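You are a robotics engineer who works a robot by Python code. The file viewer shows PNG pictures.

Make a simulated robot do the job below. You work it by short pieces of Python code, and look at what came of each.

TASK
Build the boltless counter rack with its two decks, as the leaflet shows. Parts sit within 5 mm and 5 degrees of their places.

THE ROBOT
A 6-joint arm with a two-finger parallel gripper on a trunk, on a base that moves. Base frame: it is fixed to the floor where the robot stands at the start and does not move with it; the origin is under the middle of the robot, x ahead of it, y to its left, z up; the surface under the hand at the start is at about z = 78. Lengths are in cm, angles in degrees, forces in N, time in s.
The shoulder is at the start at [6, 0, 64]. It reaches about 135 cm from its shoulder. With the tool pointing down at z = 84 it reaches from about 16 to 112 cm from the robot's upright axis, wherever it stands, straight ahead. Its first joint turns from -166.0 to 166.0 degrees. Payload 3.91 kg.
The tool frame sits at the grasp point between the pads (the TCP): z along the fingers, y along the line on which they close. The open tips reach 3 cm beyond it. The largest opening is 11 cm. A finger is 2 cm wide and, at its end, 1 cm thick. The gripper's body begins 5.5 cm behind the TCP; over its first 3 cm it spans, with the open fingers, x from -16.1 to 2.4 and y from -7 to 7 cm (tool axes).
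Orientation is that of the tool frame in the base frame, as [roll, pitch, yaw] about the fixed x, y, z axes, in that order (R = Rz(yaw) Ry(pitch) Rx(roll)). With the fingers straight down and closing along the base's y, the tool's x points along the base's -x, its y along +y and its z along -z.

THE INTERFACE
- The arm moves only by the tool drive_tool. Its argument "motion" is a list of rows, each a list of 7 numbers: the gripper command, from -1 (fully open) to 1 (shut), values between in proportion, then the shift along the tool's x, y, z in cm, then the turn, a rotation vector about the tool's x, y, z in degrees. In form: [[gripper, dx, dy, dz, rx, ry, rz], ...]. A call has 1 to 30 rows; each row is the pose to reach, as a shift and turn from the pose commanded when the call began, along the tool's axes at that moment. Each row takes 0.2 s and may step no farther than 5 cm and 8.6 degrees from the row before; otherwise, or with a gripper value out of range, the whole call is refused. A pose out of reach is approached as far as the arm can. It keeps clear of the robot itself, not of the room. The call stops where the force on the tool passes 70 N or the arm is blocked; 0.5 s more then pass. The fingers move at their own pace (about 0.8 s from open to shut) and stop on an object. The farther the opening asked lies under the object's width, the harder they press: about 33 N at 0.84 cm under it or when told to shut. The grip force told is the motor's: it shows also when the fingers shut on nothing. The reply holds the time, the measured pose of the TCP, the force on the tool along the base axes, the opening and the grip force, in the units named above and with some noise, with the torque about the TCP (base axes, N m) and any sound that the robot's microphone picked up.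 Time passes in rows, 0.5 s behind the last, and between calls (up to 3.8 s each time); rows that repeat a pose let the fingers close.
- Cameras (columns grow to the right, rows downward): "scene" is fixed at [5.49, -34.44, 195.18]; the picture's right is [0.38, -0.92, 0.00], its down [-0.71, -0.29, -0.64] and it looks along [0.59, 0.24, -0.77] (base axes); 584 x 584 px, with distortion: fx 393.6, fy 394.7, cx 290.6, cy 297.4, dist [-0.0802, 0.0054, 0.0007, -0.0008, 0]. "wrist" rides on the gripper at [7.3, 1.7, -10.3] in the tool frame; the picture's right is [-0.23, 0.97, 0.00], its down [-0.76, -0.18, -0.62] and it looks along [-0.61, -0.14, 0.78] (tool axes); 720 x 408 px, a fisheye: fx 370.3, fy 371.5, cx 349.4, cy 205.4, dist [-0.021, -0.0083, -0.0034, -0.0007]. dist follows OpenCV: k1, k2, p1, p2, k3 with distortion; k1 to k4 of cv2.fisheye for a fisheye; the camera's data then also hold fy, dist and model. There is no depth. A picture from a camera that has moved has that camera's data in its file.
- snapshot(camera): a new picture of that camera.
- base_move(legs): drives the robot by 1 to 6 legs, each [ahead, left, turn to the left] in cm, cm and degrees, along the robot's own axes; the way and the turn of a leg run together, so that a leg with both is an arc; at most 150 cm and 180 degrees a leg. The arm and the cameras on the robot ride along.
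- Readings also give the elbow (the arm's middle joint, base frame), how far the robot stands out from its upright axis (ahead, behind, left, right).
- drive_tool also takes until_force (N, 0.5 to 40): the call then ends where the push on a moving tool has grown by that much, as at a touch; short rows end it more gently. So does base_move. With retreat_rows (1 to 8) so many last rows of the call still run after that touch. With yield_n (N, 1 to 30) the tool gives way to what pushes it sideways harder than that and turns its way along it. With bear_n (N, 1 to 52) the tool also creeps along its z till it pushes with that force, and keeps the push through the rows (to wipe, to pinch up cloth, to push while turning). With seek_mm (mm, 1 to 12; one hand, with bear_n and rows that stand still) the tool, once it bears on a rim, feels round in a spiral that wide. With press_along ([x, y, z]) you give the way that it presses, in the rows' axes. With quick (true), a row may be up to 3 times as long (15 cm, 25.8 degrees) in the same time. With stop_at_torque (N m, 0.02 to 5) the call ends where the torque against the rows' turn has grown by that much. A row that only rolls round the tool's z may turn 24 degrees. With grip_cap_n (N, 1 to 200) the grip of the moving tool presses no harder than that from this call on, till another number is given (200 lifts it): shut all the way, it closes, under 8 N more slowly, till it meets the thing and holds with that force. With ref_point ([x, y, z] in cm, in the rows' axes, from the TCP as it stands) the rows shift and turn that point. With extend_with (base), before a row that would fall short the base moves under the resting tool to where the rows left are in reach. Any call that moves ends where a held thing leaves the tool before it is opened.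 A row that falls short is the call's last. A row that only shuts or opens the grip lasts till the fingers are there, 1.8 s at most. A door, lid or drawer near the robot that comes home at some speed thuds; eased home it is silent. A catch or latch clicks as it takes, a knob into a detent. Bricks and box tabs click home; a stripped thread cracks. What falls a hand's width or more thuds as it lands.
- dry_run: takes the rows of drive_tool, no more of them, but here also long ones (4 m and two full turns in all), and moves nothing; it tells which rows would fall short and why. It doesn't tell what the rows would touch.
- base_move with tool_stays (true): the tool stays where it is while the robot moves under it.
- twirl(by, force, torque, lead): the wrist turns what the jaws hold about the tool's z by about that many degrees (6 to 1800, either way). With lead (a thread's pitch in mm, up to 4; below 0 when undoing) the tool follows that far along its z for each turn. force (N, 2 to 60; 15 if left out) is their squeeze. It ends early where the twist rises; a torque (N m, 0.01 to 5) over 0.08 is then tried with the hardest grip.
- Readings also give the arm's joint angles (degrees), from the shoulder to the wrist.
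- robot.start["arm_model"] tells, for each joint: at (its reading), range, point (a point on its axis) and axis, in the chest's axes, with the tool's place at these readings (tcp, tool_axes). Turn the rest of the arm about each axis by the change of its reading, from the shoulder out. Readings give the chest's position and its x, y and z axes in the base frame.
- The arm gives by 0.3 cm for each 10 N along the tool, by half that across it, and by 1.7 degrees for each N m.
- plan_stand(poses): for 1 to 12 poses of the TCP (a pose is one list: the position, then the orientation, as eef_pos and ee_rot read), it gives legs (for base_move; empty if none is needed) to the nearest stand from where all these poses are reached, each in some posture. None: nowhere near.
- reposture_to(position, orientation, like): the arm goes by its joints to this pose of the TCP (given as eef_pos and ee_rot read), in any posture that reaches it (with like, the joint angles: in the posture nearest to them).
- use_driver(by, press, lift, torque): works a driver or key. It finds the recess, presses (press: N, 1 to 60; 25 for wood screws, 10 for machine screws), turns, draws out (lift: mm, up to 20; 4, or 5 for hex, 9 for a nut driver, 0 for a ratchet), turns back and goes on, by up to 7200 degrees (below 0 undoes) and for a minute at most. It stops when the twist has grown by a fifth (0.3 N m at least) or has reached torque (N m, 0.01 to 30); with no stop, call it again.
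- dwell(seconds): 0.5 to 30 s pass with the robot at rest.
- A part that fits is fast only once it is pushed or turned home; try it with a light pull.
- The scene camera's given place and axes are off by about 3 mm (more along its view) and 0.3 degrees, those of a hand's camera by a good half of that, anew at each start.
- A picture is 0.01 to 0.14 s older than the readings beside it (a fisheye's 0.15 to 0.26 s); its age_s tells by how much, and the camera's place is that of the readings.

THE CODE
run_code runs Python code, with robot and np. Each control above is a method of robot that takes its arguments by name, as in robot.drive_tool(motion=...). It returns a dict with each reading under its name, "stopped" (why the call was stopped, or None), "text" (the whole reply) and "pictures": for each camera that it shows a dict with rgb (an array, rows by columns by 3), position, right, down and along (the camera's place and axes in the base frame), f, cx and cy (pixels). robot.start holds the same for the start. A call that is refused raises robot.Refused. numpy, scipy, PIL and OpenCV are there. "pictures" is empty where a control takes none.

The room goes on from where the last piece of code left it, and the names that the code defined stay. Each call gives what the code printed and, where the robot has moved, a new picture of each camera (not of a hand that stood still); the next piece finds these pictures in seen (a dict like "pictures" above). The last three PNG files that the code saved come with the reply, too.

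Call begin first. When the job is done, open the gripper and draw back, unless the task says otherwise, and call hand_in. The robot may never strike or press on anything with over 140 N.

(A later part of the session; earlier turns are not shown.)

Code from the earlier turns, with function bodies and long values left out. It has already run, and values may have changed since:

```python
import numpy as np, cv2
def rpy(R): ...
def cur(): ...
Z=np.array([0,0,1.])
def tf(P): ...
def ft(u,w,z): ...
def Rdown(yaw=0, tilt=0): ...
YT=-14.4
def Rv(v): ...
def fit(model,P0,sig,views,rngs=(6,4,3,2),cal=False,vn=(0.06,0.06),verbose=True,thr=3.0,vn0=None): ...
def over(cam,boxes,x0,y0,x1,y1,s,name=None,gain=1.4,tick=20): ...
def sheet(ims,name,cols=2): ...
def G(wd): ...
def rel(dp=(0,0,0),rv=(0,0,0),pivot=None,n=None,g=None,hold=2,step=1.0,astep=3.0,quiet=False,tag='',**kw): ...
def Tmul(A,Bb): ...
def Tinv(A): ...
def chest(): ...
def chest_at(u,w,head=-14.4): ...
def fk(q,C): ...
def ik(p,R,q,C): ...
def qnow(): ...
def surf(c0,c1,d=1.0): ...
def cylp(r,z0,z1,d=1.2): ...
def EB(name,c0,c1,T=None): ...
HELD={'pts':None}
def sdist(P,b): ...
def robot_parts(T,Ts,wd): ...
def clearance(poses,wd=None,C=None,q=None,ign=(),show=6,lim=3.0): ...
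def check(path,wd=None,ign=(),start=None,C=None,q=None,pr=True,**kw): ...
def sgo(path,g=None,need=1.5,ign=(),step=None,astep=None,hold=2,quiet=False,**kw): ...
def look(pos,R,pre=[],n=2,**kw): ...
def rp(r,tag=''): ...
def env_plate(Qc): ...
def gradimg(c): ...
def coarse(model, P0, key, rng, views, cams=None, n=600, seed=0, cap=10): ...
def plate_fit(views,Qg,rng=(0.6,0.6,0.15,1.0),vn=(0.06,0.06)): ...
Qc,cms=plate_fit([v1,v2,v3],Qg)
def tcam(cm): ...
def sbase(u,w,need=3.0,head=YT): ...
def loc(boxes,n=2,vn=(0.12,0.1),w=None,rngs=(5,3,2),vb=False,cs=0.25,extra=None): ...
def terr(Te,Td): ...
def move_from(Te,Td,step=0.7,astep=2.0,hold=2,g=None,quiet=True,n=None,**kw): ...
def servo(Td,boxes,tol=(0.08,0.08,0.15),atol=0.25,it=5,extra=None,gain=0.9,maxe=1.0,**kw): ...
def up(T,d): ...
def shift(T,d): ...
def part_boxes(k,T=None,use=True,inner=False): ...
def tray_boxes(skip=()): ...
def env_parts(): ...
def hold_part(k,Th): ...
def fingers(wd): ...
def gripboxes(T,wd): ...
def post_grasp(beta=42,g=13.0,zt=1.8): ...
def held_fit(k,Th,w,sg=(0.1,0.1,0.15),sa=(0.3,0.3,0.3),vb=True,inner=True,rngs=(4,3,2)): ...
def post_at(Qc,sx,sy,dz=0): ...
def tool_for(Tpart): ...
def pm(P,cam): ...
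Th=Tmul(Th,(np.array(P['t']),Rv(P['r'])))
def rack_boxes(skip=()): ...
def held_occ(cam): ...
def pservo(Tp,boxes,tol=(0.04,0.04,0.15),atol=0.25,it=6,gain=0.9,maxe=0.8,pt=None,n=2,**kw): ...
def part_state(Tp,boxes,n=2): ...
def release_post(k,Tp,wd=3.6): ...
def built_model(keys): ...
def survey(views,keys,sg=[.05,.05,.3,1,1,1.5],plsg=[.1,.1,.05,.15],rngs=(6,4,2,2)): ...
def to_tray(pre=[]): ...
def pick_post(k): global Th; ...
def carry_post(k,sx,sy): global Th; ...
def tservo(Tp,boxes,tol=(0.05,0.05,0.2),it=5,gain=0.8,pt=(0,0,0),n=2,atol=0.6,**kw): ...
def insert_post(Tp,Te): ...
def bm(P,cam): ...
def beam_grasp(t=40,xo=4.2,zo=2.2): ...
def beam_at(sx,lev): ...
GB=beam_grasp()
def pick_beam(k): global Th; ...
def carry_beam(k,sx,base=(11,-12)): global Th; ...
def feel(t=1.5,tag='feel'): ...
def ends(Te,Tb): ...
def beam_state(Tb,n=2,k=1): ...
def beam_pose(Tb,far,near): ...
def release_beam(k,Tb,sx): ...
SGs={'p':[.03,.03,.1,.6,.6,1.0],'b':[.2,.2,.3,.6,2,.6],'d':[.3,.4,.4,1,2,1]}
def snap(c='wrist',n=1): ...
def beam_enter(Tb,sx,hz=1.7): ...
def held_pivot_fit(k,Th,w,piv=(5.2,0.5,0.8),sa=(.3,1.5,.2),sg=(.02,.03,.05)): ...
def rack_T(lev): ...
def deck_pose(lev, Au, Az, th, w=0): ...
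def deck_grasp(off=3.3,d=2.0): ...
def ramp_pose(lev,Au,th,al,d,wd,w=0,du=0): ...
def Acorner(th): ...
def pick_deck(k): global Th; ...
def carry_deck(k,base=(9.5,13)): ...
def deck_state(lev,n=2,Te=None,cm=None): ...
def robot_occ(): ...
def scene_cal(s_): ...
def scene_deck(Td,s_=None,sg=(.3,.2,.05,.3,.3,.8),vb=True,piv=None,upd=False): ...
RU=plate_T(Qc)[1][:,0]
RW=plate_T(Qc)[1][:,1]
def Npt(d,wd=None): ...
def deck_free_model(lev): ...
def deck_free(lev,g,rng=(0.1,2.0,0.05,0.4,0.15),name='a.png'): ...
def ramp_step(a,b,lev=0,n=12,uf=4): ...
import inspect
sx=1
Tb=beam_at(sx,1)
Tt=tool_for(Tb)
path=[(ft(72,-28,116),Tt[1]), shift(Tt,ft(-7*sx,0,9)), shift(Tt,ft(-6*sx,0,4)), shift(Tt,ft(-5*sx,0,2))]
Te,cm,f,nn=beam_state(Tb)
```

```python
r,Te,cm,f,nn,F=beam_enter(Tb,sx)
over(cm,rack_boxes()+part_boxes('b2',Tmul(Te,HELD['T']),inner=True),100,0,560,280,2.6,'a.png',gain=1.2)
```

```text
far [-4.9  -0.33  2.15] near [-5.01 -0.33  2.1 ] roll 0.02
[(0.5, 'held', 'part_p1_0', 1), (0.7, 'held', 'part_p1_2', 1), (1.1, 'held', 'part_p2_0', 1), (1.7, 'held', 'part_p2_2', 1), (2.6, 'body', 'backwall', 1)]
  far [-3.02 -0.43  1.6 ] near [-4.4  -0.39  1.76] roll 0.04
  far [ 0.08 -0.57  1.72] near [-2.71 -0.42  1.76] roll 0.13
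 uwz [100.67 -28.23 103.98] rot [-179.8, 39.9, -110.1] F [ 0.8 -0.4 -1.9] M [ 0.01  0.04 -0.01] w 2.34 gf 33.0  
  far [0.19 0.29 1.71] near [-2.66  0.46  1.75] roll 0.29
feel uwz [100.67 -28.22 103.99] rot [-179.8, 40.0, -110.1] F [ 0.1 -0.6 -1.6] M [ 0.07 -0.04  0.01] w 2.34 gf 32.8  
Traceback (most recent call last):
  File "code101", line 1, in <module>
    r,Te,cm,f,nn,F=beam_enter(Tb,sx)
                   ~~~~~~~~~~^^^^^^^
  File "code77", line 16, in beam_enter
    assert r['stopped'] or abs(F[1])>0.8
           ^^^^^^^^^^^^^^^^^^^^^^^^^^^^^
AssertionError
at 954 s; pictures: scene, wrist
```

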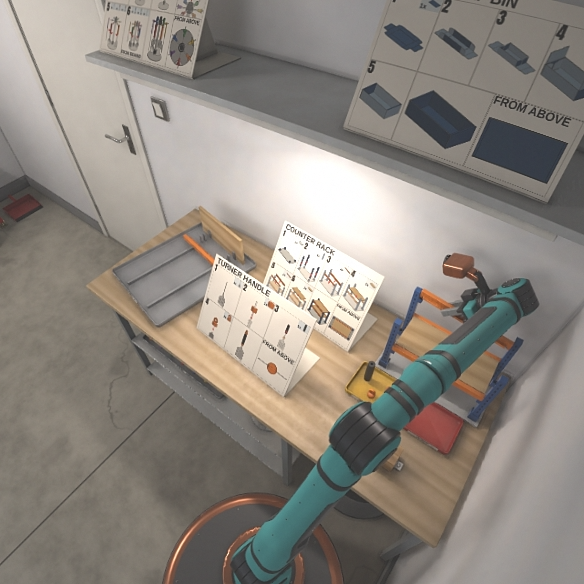

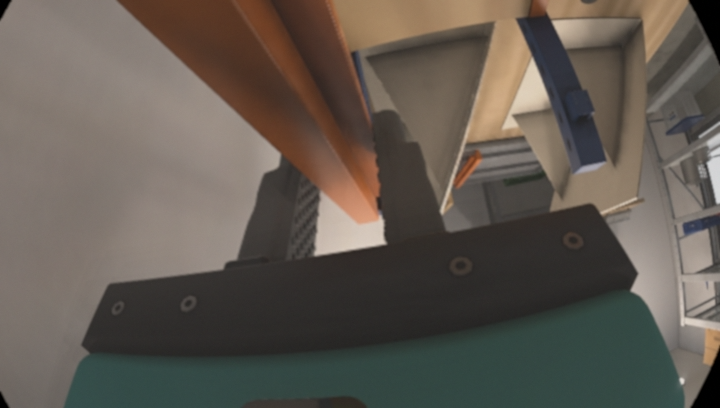

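```python
def scene_rack(keys,extra=None,n=4,sg=None):
    s_=scene_cal(snap('scene',n=n)); occ=robot_occ(); m0=built_model(keys)
    def m(P,cam): return m0(P,cam)+occ+(extra or [])
    m.percam=False
    P0=dict(Qc); sig={'pl':[.02,.02,.02,.05]}
    for k in keys: P0[k]=np.zeros(6); sig[k]=(sg or SGs)[k[0]]
    P,cms,x=fit(m,P0,sig,[s_],rngs=(3,2,1.5),vn=(0.1,0.1),thr=2)
    return P,cms[0],m(P,None)
Te,cm,f,nn=beam_state(Tb,k=2)
P,c,bx=scene_rack(['p0','p1','p2','p3'],extra=part_boxes('b2',Tmul(Te,HELD['T']),inner=True))
im1=over(c,bx,380,275,540,425,5,gain=1.1)
r=rel(Tb[1][:,0]*0.3,n=8,until_force=2); feel()
Te,cm,f,nn=beam_state(Tb,k=2)
P,c,bx=scene_rack(['p0','p1','p2','p3'],extra=part_boxes('b2',Tmul(Te,HELD['T']),inner=True))
im2=over(c,bx,380,275,540,425,5,gain=1.1)
sheet([im1,im2],'b.png')
```

```text
far [0.22 0.28 1.74] near [-2.64  0.44  1.76] roll 0.28
n 268 med|r| 0.28 inl 0.88
   pl [94.535, -33.075, 78.986, -0.47] +- [0.02, 0.02, 0.02, 0.05]
   p0 [0.001, -0.003, 0.003, 0.318, 0.124, 0.13] +- [0.03, 0.03, 0.1, 0.3, 0.45, 0.99]
   p1 [-0.0, 0.002, 0.003, -0.461, -0.038, 0.047] +- [0.03, 0.03, 0.1, 0.35, 0.48, 0.99]
   p2 [0.0, 0.005, -0.006, -0.615, 0.029, -0.132] +- [0.03, 0.03, 0.1, 0.31, 0.52, 0.99]
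   p3 [-0.0, -0.0, -0.001, 0.008, -0.017, 0.073] +- [0.03, 0.03, 0.1, 0.26, 0.4, 0.97]
 uwz [100.46 -28.09 104.21] rot [-179.8, 39.9, -110.2] F [ 0.4 -1.1 -1.8] M [-0.02  0.04 -0.03] w 2.34 gf 32.8 stopped in row 9: FORCE 
feel uwz [100.47 -28.11 104.21] rot [-179.8, 39.9, -110.2] F [-0.1 -1.6 -1.9] M [0.02 0.05 0.  ] w 2.34 gf 33.1  
  far [0.21 0.36 1.79] near [-2.64  0.52  1.84] roll 0.28
n 270 med|r| 0.26 inl 0.88
   pl [94.534, -33.075, 78.986, -0.47] +- [0.02, 0.02, 0.02, 0.05]
   p0 [0.001, -0.004, 0.003, 0.32, 0.129, 0.155] +- [0.03, 0.03, 0.1, 0.3, 0.45, 0.99]
   p1 [-0.0, 0.003, 0.003, -0.566, -0.054, 0.031] +- [0.03, 0.03, 0.1, 0.35, 0.48, 0.99]
   p2 [0.0, 0.005, -0.007, -0.654, 0.028, -0.161] +- [0.03, 0.03, 0.1, 0.29, 0.53, 0.99]
   p3 [-0.0, -0.001, -0.001, 0.007, -0.026, 0.126] +- [0.03, 0.03, 0.1, 0.26, 0.4, 0.97]
at 960 s; pictures: scene, wrist, b.png
```

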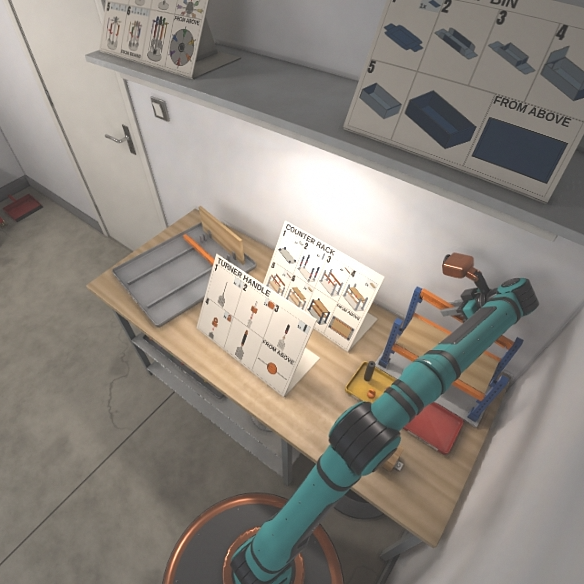

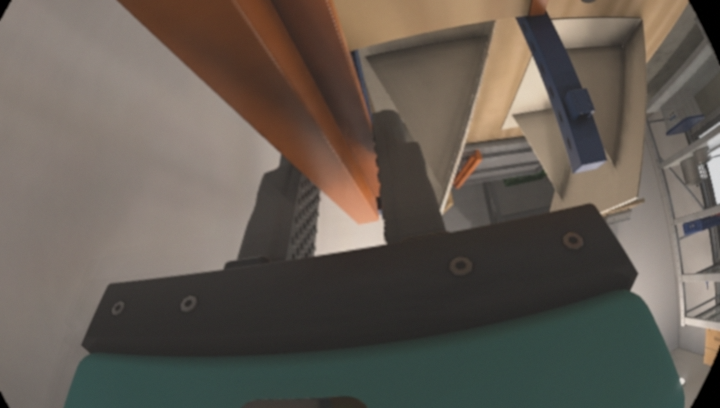

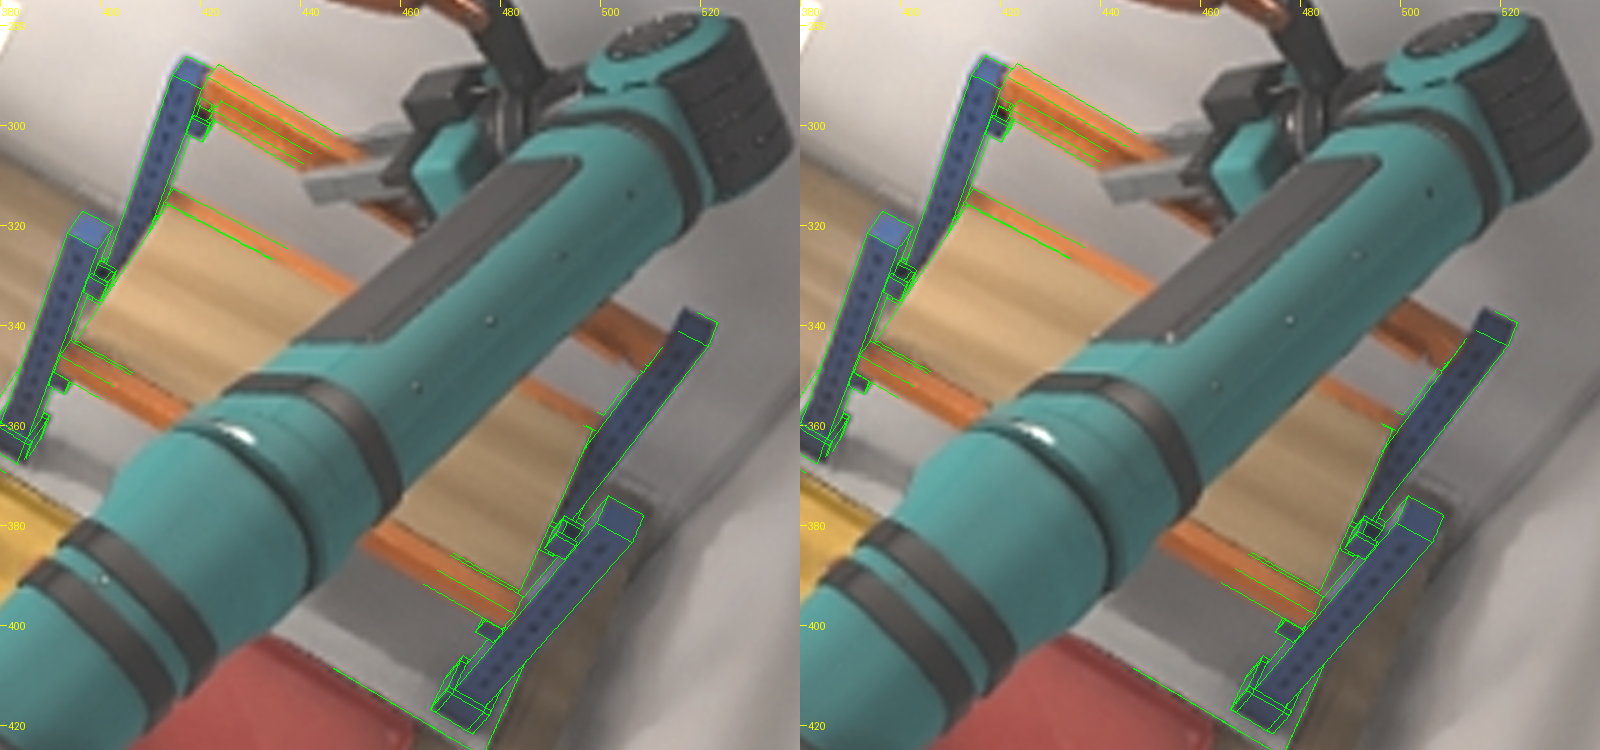

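```python
hz=1.7; w0=0.2
r=move_from(Te,tool_for(beam_pose(Tb,(0.05,w0,hz),(0,w0,hz))),n=14,until_force=2.5,quiet=False)
Te,cm,f,nn=beam_state(Tb,k=2); F,M=feel()
im1=over(cm,rack_boxes()+part_boxes('b2',Tmul(Te,HELD['T']),inner=True),200,0,660,280,2.2,gain=1.2)
P,c,bx=scene_rack(['p0','p1','p2','p3'],extra=part_boxes('b2',Tmul(Te,HELD['T']),inner=True))
im2=over(c,bx,380,275,540,425,4.1,gain=1.1)
sheet([im1,im2],'b.png')
```

```text
uwz [101.33 -28.36 104.01] rot [-179.4, 39.9, -104.5] F [-0.3 -0.2 -1.2] M [0.06 0.02 0.  ] w 2.34 gf 33.6  
  far [-0.02  0.47  1.68] near [-0.04  0.47  1.74] roll -0.13
feel uwz [101.35 -28.36 104.  ] rot [-179.1, 39.9, -104.3] F [-0.  -0.4 -1.5] M [0.03 0.02 0.  ] w 2.34 gf 32.9  
n 279 med|r| 0.27 inl 0.86
   pl [94.535, -33.074, 78.986, -0.47] +- [0.02, 0.02, 0.02, 0.05]
   p0 [0.001, -0.004, 0.003, 0.306, 0.113, 0.134] +- [0.03, 0.03, 0.1, 0.3, 0.45, 0.99]
   p1 [-0.0, 0.003, 0.005, -0.498, -0.023, 0.04] +- [0.03, 0.03, 0.1, 0.34, 0.48, 0.99]
   p2 [-0.0, 0.004, -0.007, -0.532, -0.013, -0.152] +- [0.03, 0.03, 0.1, 0.28, 0.49, 0.99]
   p3 [-0.0, -0.0, -0.001, 0.038, -0.037, 0.075] +- [0.03, 0.03, 0.1, 0.26, 0.41, 0.97]
at 966 s; pictures: scene, wrist
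```

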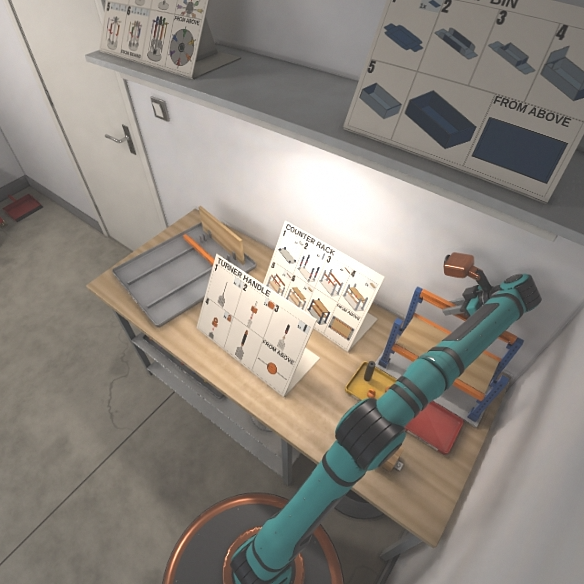

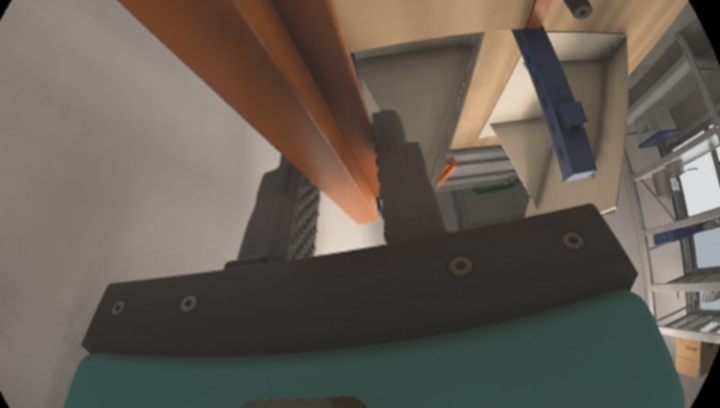

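```python
r=rel(-RW*0.12,n=3); feel()
Te,cm,f,nn=beam_state(Tb,k=1)
r=rel([0,0,-1.3],n=16,until_force=3); feel()
Te,cm,f,nn=beam_state(Tb,k=2)
```

```text
uwz [101.36 -28.31 104.06] rot [-179.1, 39.9, -104.3] F [-0.2 -0.1 -1.5] M [ 0.04 -0.01  0.01] w 2.34 gf 33.0  
feel uwz [101.36 -28.32 104.06] rot [-179.1, 39.9, -104.3] F [ 0.  -0.2 -1.4] M [ 0.1   0.02 -0.02] w 2.34 gf 32.8  
  far [-0.05  0.36  1.69] near [-0.08  0.36  1.75] roll -0.15
 uwz [101.39 -28.69 102.82] rot [-179.1, 39.9, -104.3] F [ 0.7 -0.5 -1.2] M [ 0.04 -0.02  0.04] w 2.34 gf 32.9  
feel uwz [101.39 -28.69 102.82] rot [-179.1, 39.9, -104.3] F [ 0.1 -0.5 -1.7] M [ 0.04 -0.02  0.02] w 2.34 gf 32.6  
  far [-0.06  0.28  0.38] near [-0.12  0.29  0.45] roll -0.21
at 976 s; pictures: scene, wrist
```

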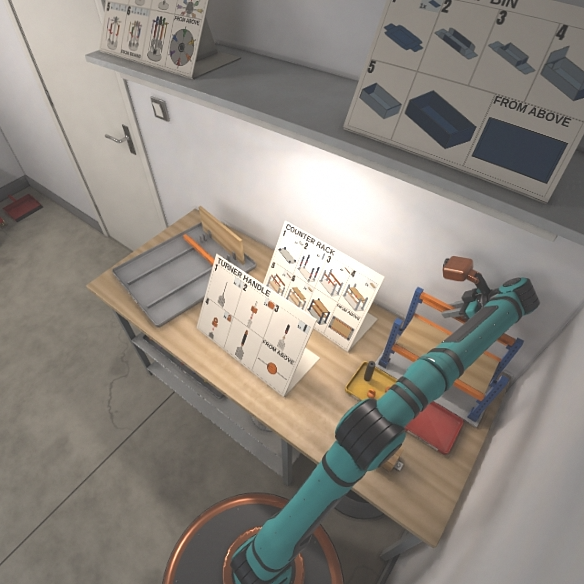

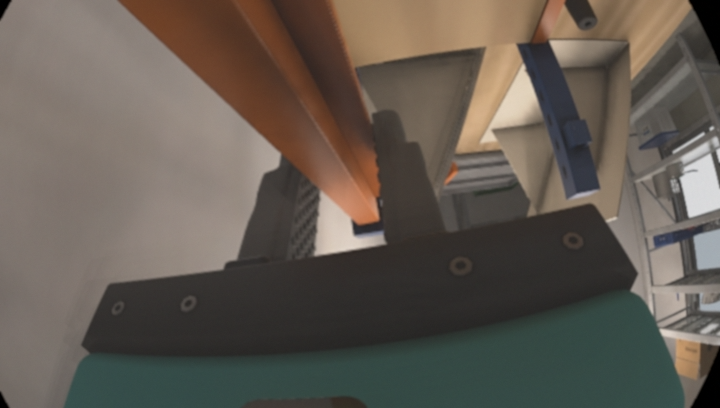

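View /tmp/b.png

```text
The path /tmp/b.png does not exist. Please provide a valid path.
```

```python
r=rel([0,0,-1.3],n=12,until_force=14); print([l for l in r['text'].split('\n') if 'sound' in l.lower() or 'click' in l.lower()]); feel()
Te,cm,f,nn=beam_state(Tb,k=2)
import os; print(os.getcwd(), os.listdir('.'))
```

```text
uwz [101.28 -28.59 102.35] rot [-179.1, 40.1, -104.3] F [ 0.3  0.2 -1.3] M [-0.05 -0.01  0.01] w 2.34 gf 32.9 stopped in row 10: FORCE 
[]
feel uwz [101.27 -28.55 102.35] rot [-179.7, 40.1, -104.6] F [ 0.1 -0.7  0.7] M [0.09 0.03 0.01] w 2.34 gf 33.0  
  far [-0.08  0.18  0.06] near [-0.05  0.19 -0.01] roll 0.16
/workdir/runs/start0 ['now.json', '.link', '.new', 'a.png', '.mark', 'c.png', '.shown', 'printed.txt', 'pics', 'b.png']
at 981 s; pictures: scene, wrist
```

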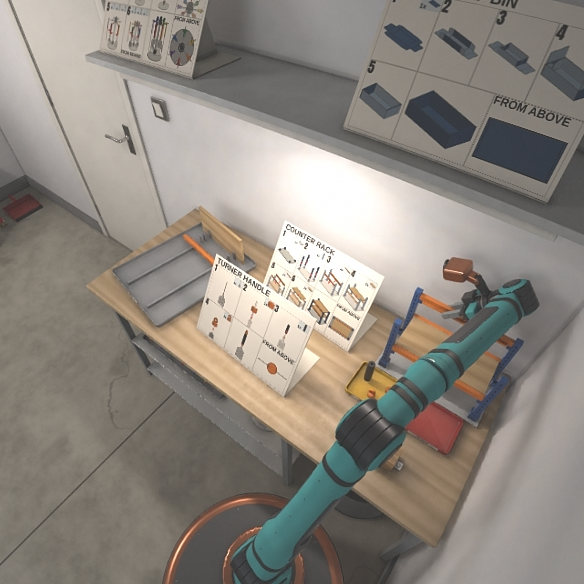

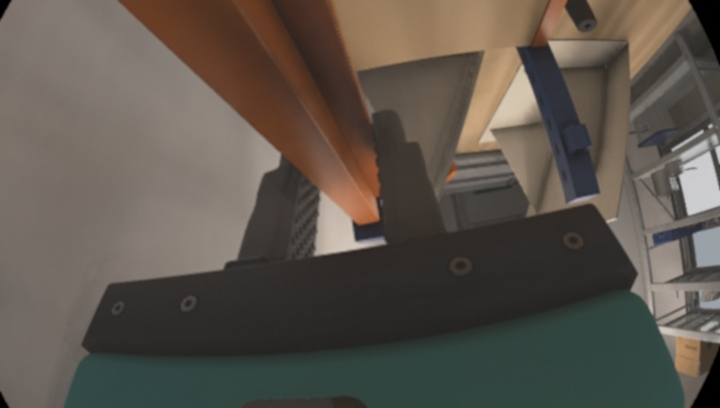

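```python
release_beam('b2',Tb,sx)
p,R=cur()
sgo([(p+Z*7-RU*2,R)],need=0.8); v1=snap(n=3)
sgo([(ft(74,-28,117),R)],need=1.0); 
sgo([(ft(70,-28,117),Rdown(YT+90,10)),(ft(74,-33,116),Rdown(YT,0))],need=1.0); v2=snap(n=3)
P,cms,bx=survey([v1,v2,scene_cal(snap('scene',n=3))],['p0','p1','p2','p3','b2'],sg=SGs)
over(cms[1],bx,100,0,620,300,2.4,'c.png',gain=1.1)
```

```text
grip uwz [101.22 -28.5  102.29] rot [-179.3, 39.8, -104.4] F [ 0.  -0.1  0. ] M [0.01 0.02 0.  ] w 3.33 gf 0.0  
 uwz [101.38 -28.49 106.03] rot [-179.3, 39.8, -104.4] F [ 0.   0.2 -0. ] M [-0.01  0.01  0.  ] w 3.33 gf 0.1  
 uwz [ 96.28 -28.53 106.51] rot [-179.3, 39.8, -104.4] F [-0.3 -0.3 -0.2] M [ 0.02 -0.    0.02] w 3.33 gf 0.1  
 uwz [ 94.36 -28.51 113.45] rot [-179.3, 39.8, -104.4] F [-0.3 -0.3  0.5] M [-0.02  0.03  0.01] w 3.33 gf 0.1  
 uwz [ 73.97 -27.85 117.17] rot [-179.3, 40.1, -104.6] F [-0.6 -0.1 -0.2] M [ 0.01  0.01 -0.01] w 3.33 gf 0.1  
 uwz [ 73.86 -33.09 116.05] rot [-179.8, 0.0, 165.6] F [ 0.2 -0.3 -0.1] M [0.05 0.01 0.02] w 3.33 gf 0.1  
n 950 med|r| 0.28 inl 0.79
   pl [94.524, -33.102, 78.979, -0.43] +- [0.03, 0.04, 0.04, 0.09]
   p0 [0.008, -0.011, -0.029, 0.057, -0.077, 0.179] +- [0.03, 0.03, 0.05, 0.13, 0.13, 0.56]
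   p1 [0.003, -0.004, -0.022, 0.176, 0.011, -0.2] +- [0.03, 0.03, 0.07, 0.24, 0.18, 0.75]
   p2 [0.0, 0.001, 0.0, -0.135, 0.028, -0.115] +- [0.03, 0.03, 0.1, 0.27, 0.51, 0.99]
   p3 [0.002, 0.0, -0.018, -0.175, 0.122, 0.057] +- [0.03, 0.03, 0.08, 0.21, 0.24, 0.9]
   b2 [-0.013, 0.074, 0.016, -0.042, -1.333, 0.075] +- [0.1, 0.13, 0.12, 0.43, 1.23, 0.35]
at 997 s; pictures: scene, wrist, c.png
```

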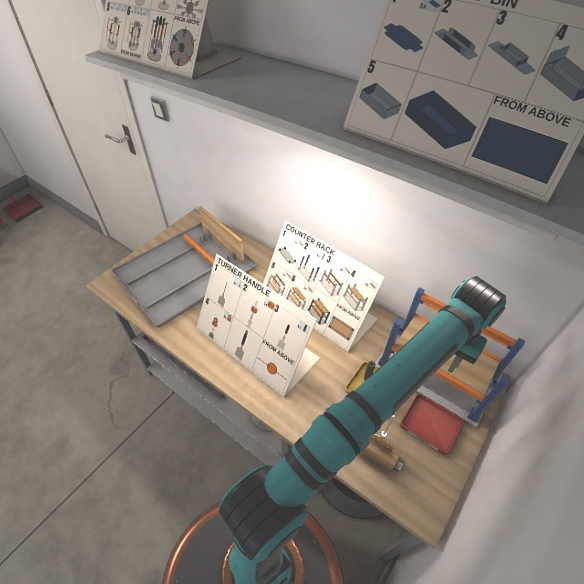

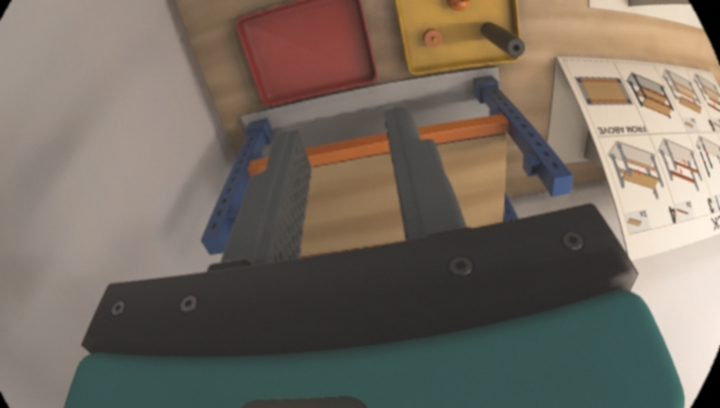

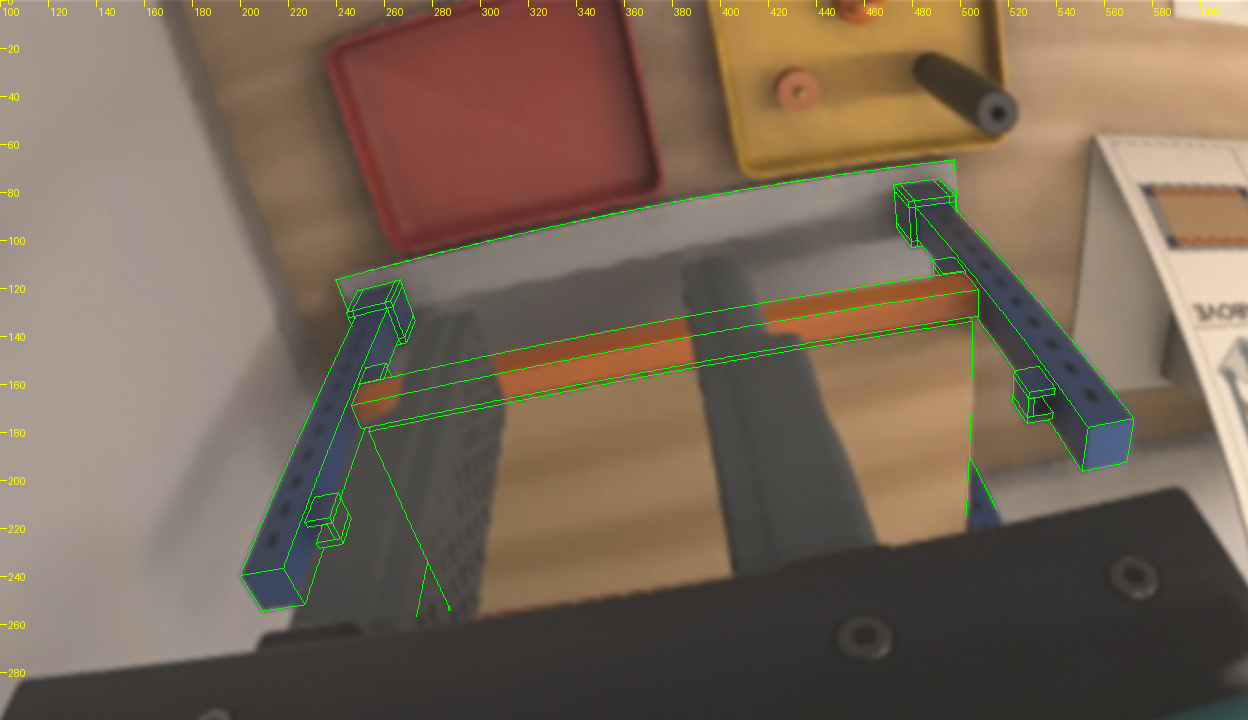

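```python
to_tray()
pick_beam('b3'); print(Th)
```

```text
base uwz [ 59.25  66.84 119.76] rot [179.8, 4.9, 122.3] F [ 0.2  0.3 -0.2] M [0.   0.02 0.  ] w 3.33 gf 0.1  
  base at [ 8.33 60.65  0.  ] -14.5 tcp [ 59.25  66.84 119.76]
n 92 med|r| 0.32 inl 0.84
(array([-0.26,  0.14,  0.13]), array([-0.24,  0.03,  0.01]))
  servo err [ 0.09 -0.2  -0.19] [-0.29 -0.09  0.  ]
  servo err [ 0.03 -0.02  0.02] [0.19 0.23 0.05]
 uwz [87.82 63.67 81.92] rot [-179.8, 40.4, 64.2] F [ 0.7  0.1 -0.5] M [-0.    0.04  0.  ] w 3.18 gf 0.0  
before grip (array([0.01, 0.07, 0.03]), array([ 0.19, -0.34,  0.01]))
grip uwz [87.84 63.65 81.9 ] rot [-179.8, 40.5, 64.3] F [-0.4 -0.2  0.9] M [ 0.02 -0.06 -0.01] w 2.33 gf 32.9  
at grasp (array([0.01, 0.35, 0.07]), array([ 0.33, -0.47, -0.11]))
 uwz [87.73 63.73 84.93] rot [-179.7, 40.5, 64.4] F [-0.4 -0.1 -1.5] M [-0.08  0.01  0.01] w 2.34 gf 33.0  
n 68 med|r| 0.33 inl 0.79
   t [0.002, 0.065, -0.079] +- [0.05, 0.01, 0.02]
   r [0.945, -0.183, 0.034] +- [0.45, 0.11, 0.08]
(array([ 4.89, -0.43, -1.26]), array([[-0.76, -0.02, -0.65],
       [-0.  ,  1.  , -0.02],
       [ 0.65, -0.02, -0.76]]))
at 1023 s; pictures: scene, wrist, a.png
```

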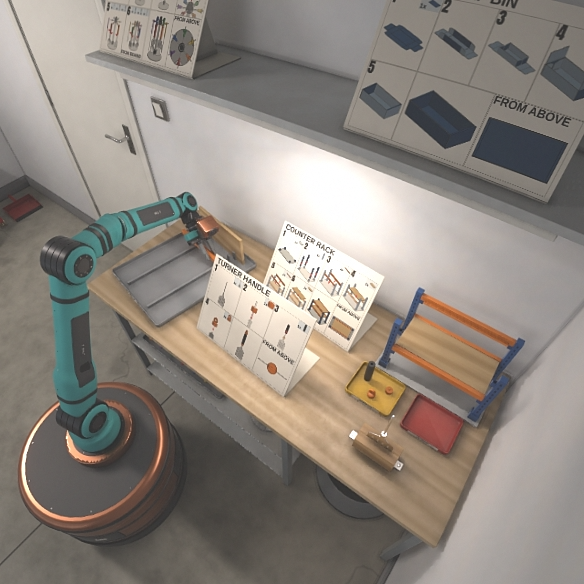

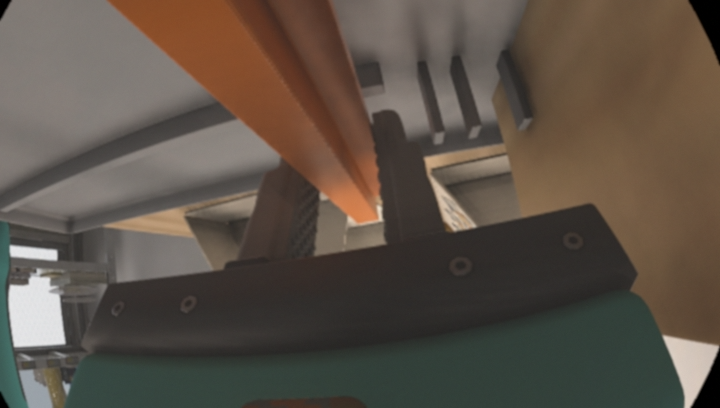

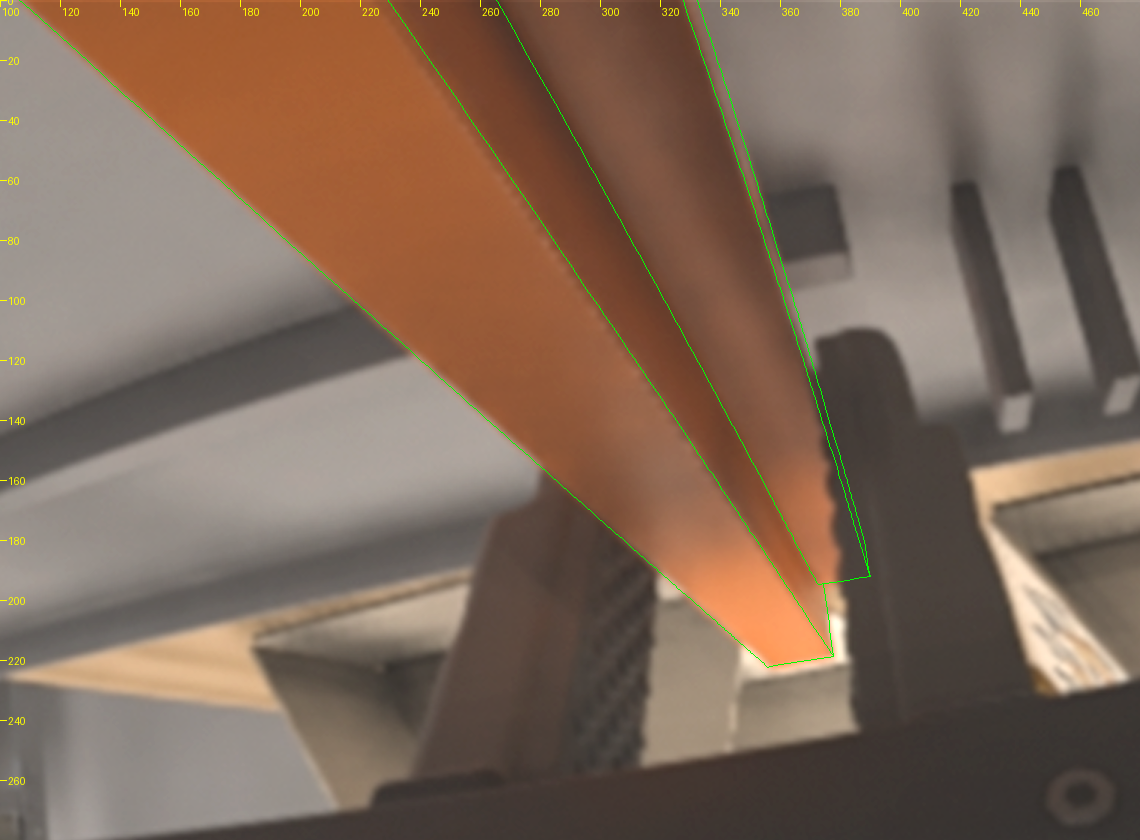

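```python
W1=snap(n=3)
Tb0=Tinv(GB); Tb0=(Tb0[0]+[0,0,0],Tb0[1]); print(Tb0)
Th0=(np.array([4.62,-0.45,-0.98]),Th[1])
Th,cm1=held_fit('b3',Th0,W1,sg=(0.1,0.08,0.1),sa=(1,0.4,0.4)); hold_part('b3',Th); print(Th)
sx=-1; carry_beam('b3',sx,base=(11,-12)); print(Th)
Tb=beam_at(sx,1); Tt=tool_for(Tb); print(tf(Tt[0]),rpy(Tt[1]), tf(cur()[0]))
path=[(ft(74,-34,116),Tt[1]), shift(Tt,ft(-7*sx,0,9)), shift(Tt,ft(-6*sx,0,4)), shift(Tt,ft(-5*sx,0,2))]
check(path); check(path+[shift(Tt,ft(0,0,2)),Tt])
```

```text
(array([ 4.63, -0.52, -1.01]), array([[-0.77,  0.  , -0.64],
       [ 0.  ,  1.  ,  0.  ],
       [ 0.64,  0.  , -0.77]]))
n 64 med|r| 0.32 inl 0.84
   t [-0.001, 0.016, 0.01] +- [0.1, 0.01, 0.02]
   r [0.536, 0.109, -0.031] +- [0.48, 0.12, 0.09]
(array([ 4.61, -0.43, -0.99]), array([[-0.76, -0.02, -0.65],
       [-0.  ,  1.  , -0.03],
       [ 0.65, -0.02, -0.76]]))
 uwz [ 62.09  62.09 117.74] rot [-177.5, 40.4, 77.0] F [ 0.2 -1.  -1. ] M [-0.06 -0.01  0.02] w 2.34 gf 33.0  
n 60 med|r| 0.56 inl 0.63
   t [0.001, 0.025, 0.024] +- [0.03, 0.02, 0.02]
   r [-0.232, -0.064, 0.067] +- [0.43, 0.11, 0.1]
base uwz [ 64.53  -9.38 117.79] rot [-177.5, 40.4, 76.9] F [-0.4 -0.4 -0.8] M [-0.07 -0.01  0.  ] w 2.34 gf 32.8  
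  base at [ 10.65 -10.78   0.  ] -14.6 tcp [ 64.53  -9.38 117.79]
(array([ 4.6 , -0.41, -1.01]), array([[-0.76, -0.02, -0.65],
       [-0.  ,  1.  , -0.03],
       [ 0.65, -0.02, -0.76]]))
[ 87.43 -37.17 102.34] [-177.85   40.25   76.56] [ 64.53  -9.38 117.79]
  chk n 30 {'min': 3.3, 'near': [], 'marg': 9.6, 'err': 0.0, 'jump': 2.7, 'q': array([  9.72,  17.74,  76.03, -40.31,  82.25,  84.13]), 'j5min': 82}
  chk n 34 {'min': -0.5, 'near': [(-0.5, 'held', 'part_p0_2', 33), (-0.5, 'held', 'part_p3_2', 33), (0.1, 'held', 'part_p0_0', 31), (0.1, 'held', 'part_p3_0', 32)], 'marg': 9.6, 'err': 0.0, 'jump': 2.7, 'q': array([ 10.4 ,  12.76,  84.92, -40.72,  78.85,  86.17]), 'j5min': 79}
at 1033 s; pictures: scene, wrist
```

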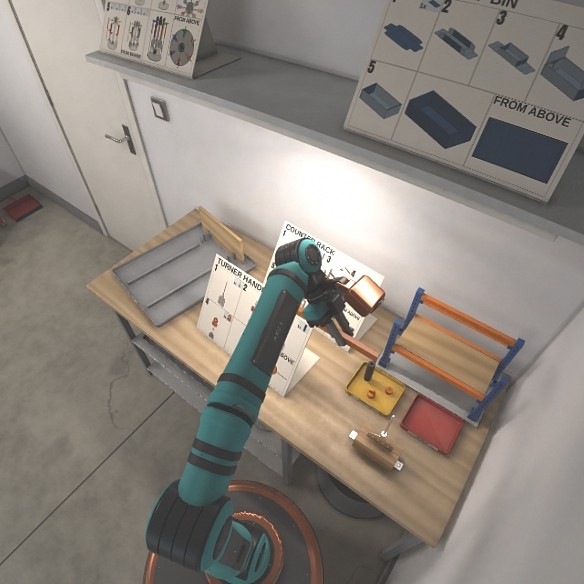

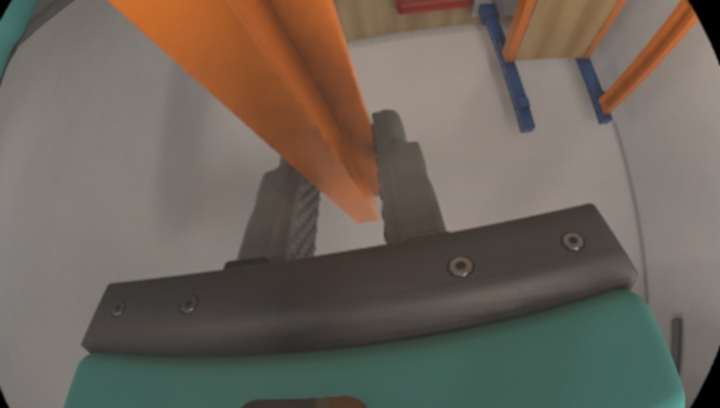

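```python
T0=Tinv(GB); Th0=(np.array([4.61,-0.46,-0.97]),T0[1]@Rv([0.7,0,0]))
print(Th0[1])
Th,cm1=held_fit('b3',Th0,snap(n=3),sg=(0.05,0.05,0.08),sa=(0.25,0.3,0.3)); hold_part('b3',Th); print(Th)
im1=over(cm1,part_boxes('b3',Tmul(cm1['T'],Th),inner=True),100,0,480,280,2.2,gain=1.0)
Tt=tool_for(Tb); print(tf(Tt[0]),rpy(Tt[1]))
path=[(ft(74,-34,116),Tt[1]), shift(Tt,ft(-7*sx,0,9))]
sgo(path,need=1.0)
Te,cm,f,nn=beam_state(Tb)
r=move_from(Te,shift(Tt,ft(-5*sx,0,2)),until_force=5,quiet=False)
Te,cm,f,nn=beam_state(Tb)
im2=over(cm,rack_boxes()+part_boxes('b3',Tmul(Te,HELD['T']),inner=True),200,0,580,280,2.2,gain=1.1)
_=sheet([im1,im2],'a.png')
```

```text
[[-0.77 -0.01 -0.64]
 [ 0.    1.   -0.01]
 [ 0.64 -0.01 -0.77]]
n 58 med|r| 0.21 inl 0.81
   t [-0.002, 0.013, 0.021] +- [0.05, 0.01, 0.02]
   r [0.015, 0.204, 0.031] +- [0.24, 0.11, 0.11]
(array([ 4.6 , -0.45, -0.99]), array([[-0.76, -0.01, -0.65],
       [ 0.  ,  1.  , -0.01],
       [ 0.65, -0.01, -0.76]]))
[ 87.43 -37.16 102.36] [-179.06   40.2    75.7 ]
 uwz [ 94.45 -37.07 111.49] rot [-179.1, 40.0, 75.7] F [ 0.3  0.  -1.4] M [-0.05  0.01 -0.03] w 2.34 gf 33.1  
  far [7.02 0.15 9.15] near [7.09 0.15 9.27] roll 0.08
 uwz [ 92.46 -37.31 104.42] rot [-179.1, 40.0, 75.7] F [-0.  -0.1 -2. ] M [-0.06 -0.01  0.02] w 2.34 gf 33.2  
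  far [ 4.91 -0.13  1.88] near [ 4.91 -0.13  2.03] roll -0.01
at 1043 s; pictures: scene, wrist, a.png
```

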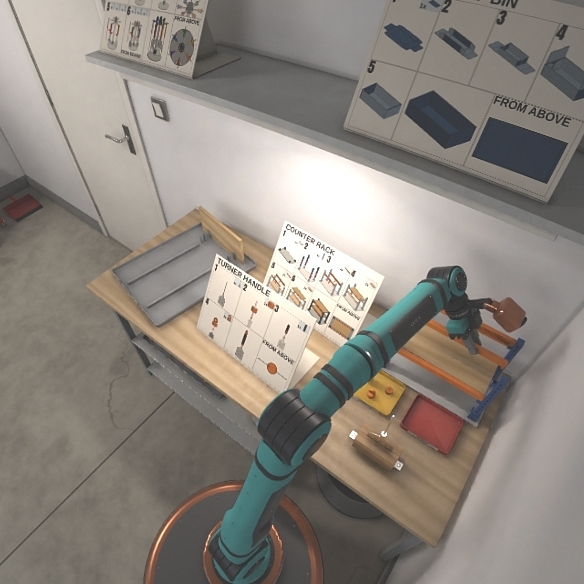

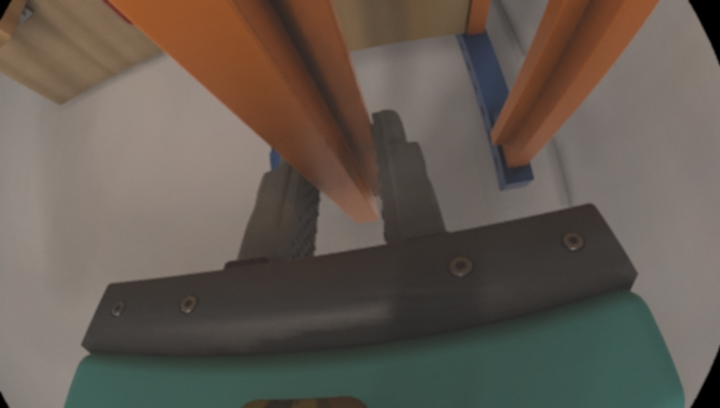

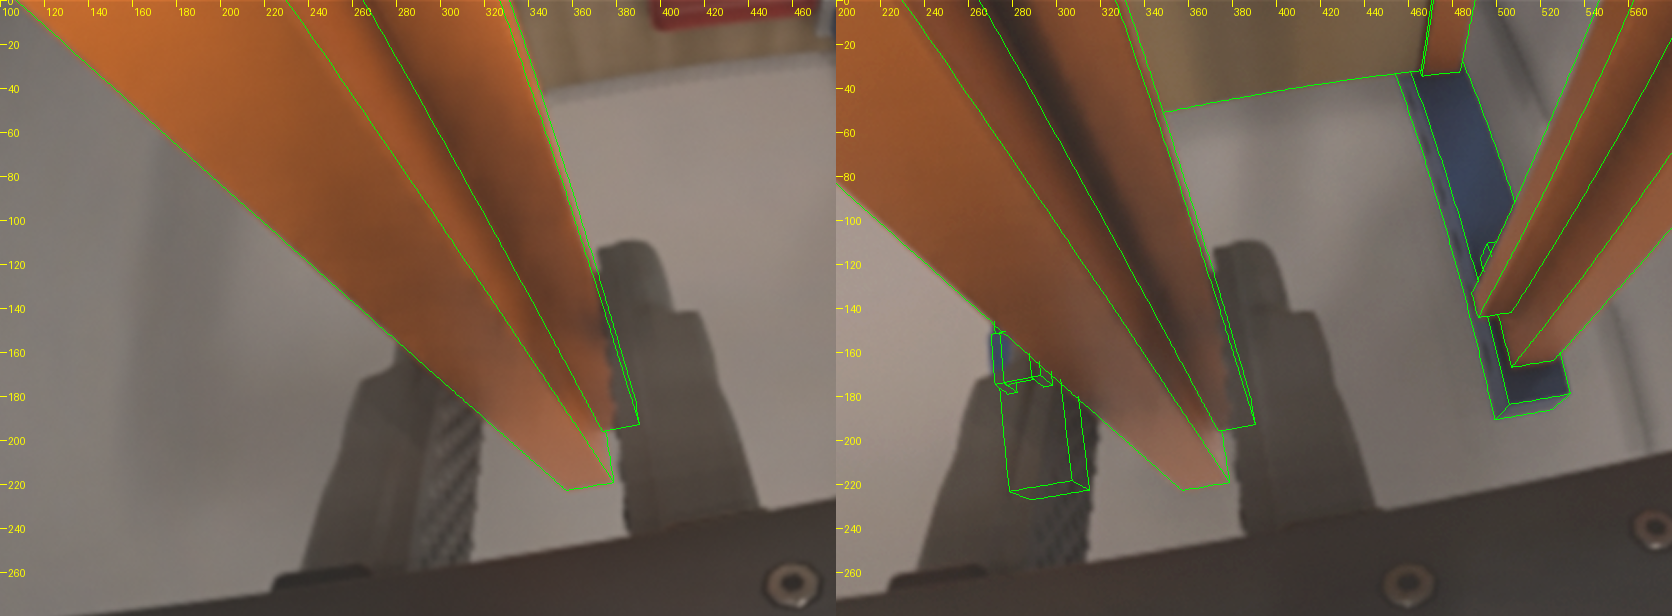

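```python
i=-sx; a=-sx; hz=1.7
T1=tool_for(beam_pose(Tb,(3*i,0.5*a,hz),(4.5*i,0.5*a,hz))); T2=tool_for(beam_pose(Tb,(0,0.5*a,hz),(2.8*i,0.5*a,hz)))
print(clearance([T1,T2])['near'])
r=move_from(Te,T1,until_force=3); assert not r['stopped']; Te,cm,f,nn=beam_state(Tb)
r=move_from(Te,T2,until_force=2.5,step=0.3); assert not r['stopped']; Te,cm,f,nn=beam_state(Tb); feel()
r=rel(Tb[1][:,0]*1.2,n=20,until_force=2)
Te,cm,f,nn=beam_state(Tb,k=2); F,M=feel()
```

```text
[(0.5, 'held', 'part_p3_0', 1), (0.7, 'held', 'part_p3_2', 1), (1.1, 'held', 'part_p0_0', 1), (1.7, 'held', 'part_p0_2', 1)]
  far [3.15 0.37 1.7 ] near [4.47 0.33 1.53] roll -0.17
  far [-0.05  0.57  1.78] near [2.84 0.4  1.75] roll -0.22
feel uwz [ 88.39 -36.61 104.17] rot [-179.4, 40.4, 69.9] F [-0.   0.1 -1.4] M [-0.05 -0.    0.02] w 2.34 gf 32.7  
 uwz [ 88.54 -37.8  104.04] rot [-179.3, 40.3, 69.9] F [-0.1  0.4 -1.8] M [-0.07 -0.01 -0.03] w 2.34 gf 32.1  
  far [-0.03 -0.38  1.75] near [ 2.93 -0.56  1.75] roll -0.13
feel uwz [ 88.54 -37.8  104.04] rot [-179.3, 40.3, 69.9] F [ 0.1  0.4 -1.6] M [-0.07  0.01 -0.03] w 2.34 gf 32.8
at 1057 s; pictures: scene, wrist
```

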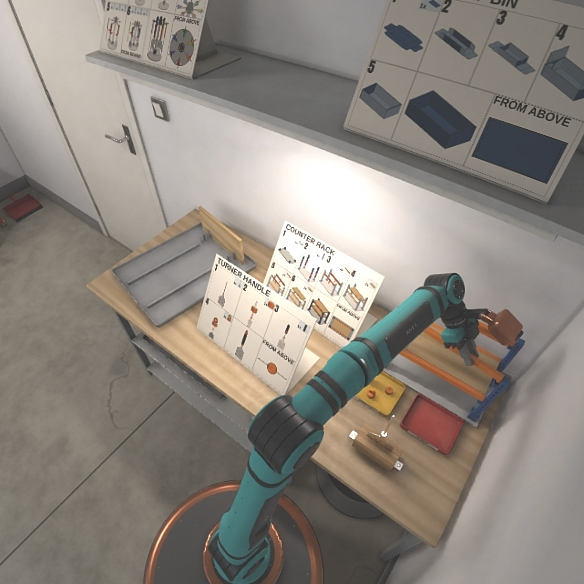

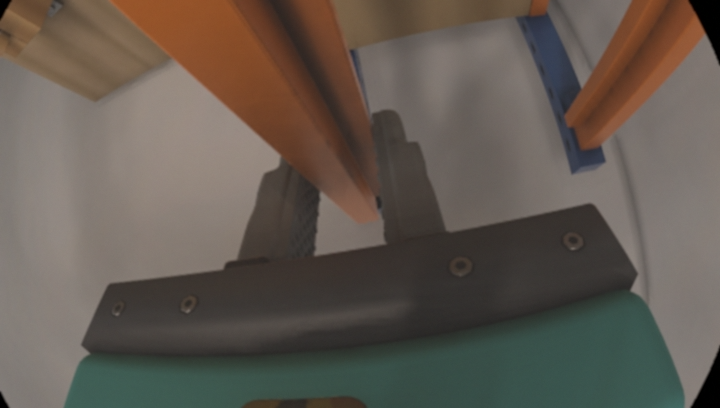

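```python
r=rel(Tb[1][:,0]*0.3,n=8,until_force=2); F,M=feel()
Te,cm,f,nn=beam_state(Tb,k=2)
```

```text
uwz [ 88.38 -37.98 104.08] rot [-179.3, 40.3, 69.9] F [ 0.1  2.1 -1.4] M [-0.01  0.01 -0.04] w 2.34 gf 33.1 stopped in row 9: FORCE 
feel uwz [ 88.38 -37.97 104.09] rot [-179.3, 40.3, 69.9] F [-0.1  1.5 -1.8] M [ 0.   -0.01 -0.03] w 2.34 gf 32.8  
  far [-0.09 -0.56  1.75] near [ 2.85 -0.73  1.83] roll -0.14
at 1061 s; pictures: scene, wrist
```

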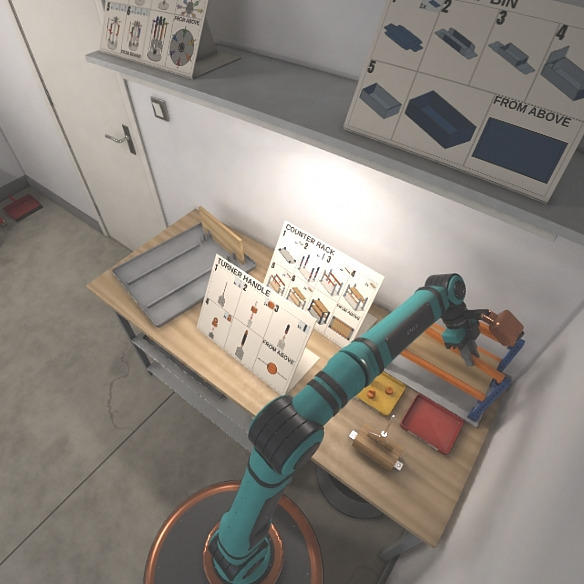

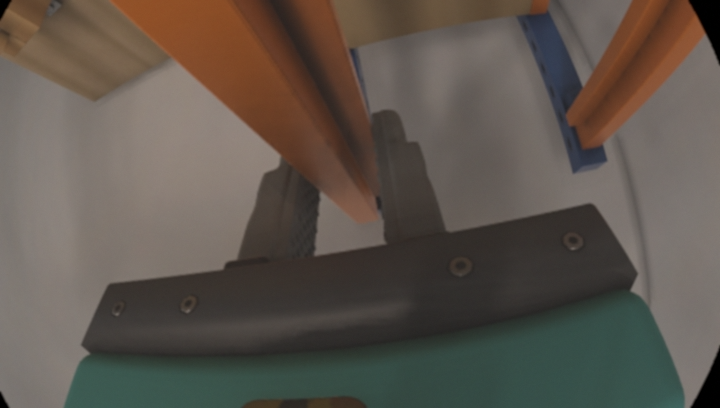

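```python
w0=f[1]+0.18
r=move_from(Te,tool_for(beam_pose(Tb,(0,w0,hz),(0,w0,hz))),n=14,until_force=2.5,quiet=False); assert not r['stopped']
Te,cm,f,nn=beam_state(Tb,k=2); F,M=feel()
r=rel(RW*0.18,n=3); feel()
Te,cm,f,nn=beam_state(Tb,k=2)
_=over(cm,rack_boxes()+part_boxes('b3',Tmul(Te,HELD['T']),inner=True),200,0,660,280,2.4,'a.png',gain=1.2)
```

```text
uwz [ 87.48 -37.77 103.99] rot [-179.2, 40.4, 75.6] F [ 0.2  0.2 -1.8] M [-0.06 -0.02  0.01] w 2.34 gf 32.7  
  far [-0.03 -0.58  1.72] near [ 0.1  -0.58  1.67] roll -0.06
feel uwz [ 87.47 -37.78 104.  ] rot [-179.1, 40.5, 75.4] F [ 0.   0.3 -1.5] M [-0.07  0.    0.01] w 2.34 gf 33.1  
 uwz [ 87.4  -37.68 104.07] rot [-179.0, 40.5, 75.4] F [-0.1  0.  -1.1] M [-0.07 -0.01  0.02] w 2.34 gf 33.3  
feel uwz [ 87.4  -37.68 104.07] rot [-179.0, 40.5, 75.4] F [-0.   0.4 -1.4] M [-0.06 -0.01  0.01] w 2.34 gf 33.6  
  far [-0.02 -0.51  1.68] near [ 0.07 -0.51  1.63] roll 0.02
at 1071 s; pictures: scene, wrist, a.png
```

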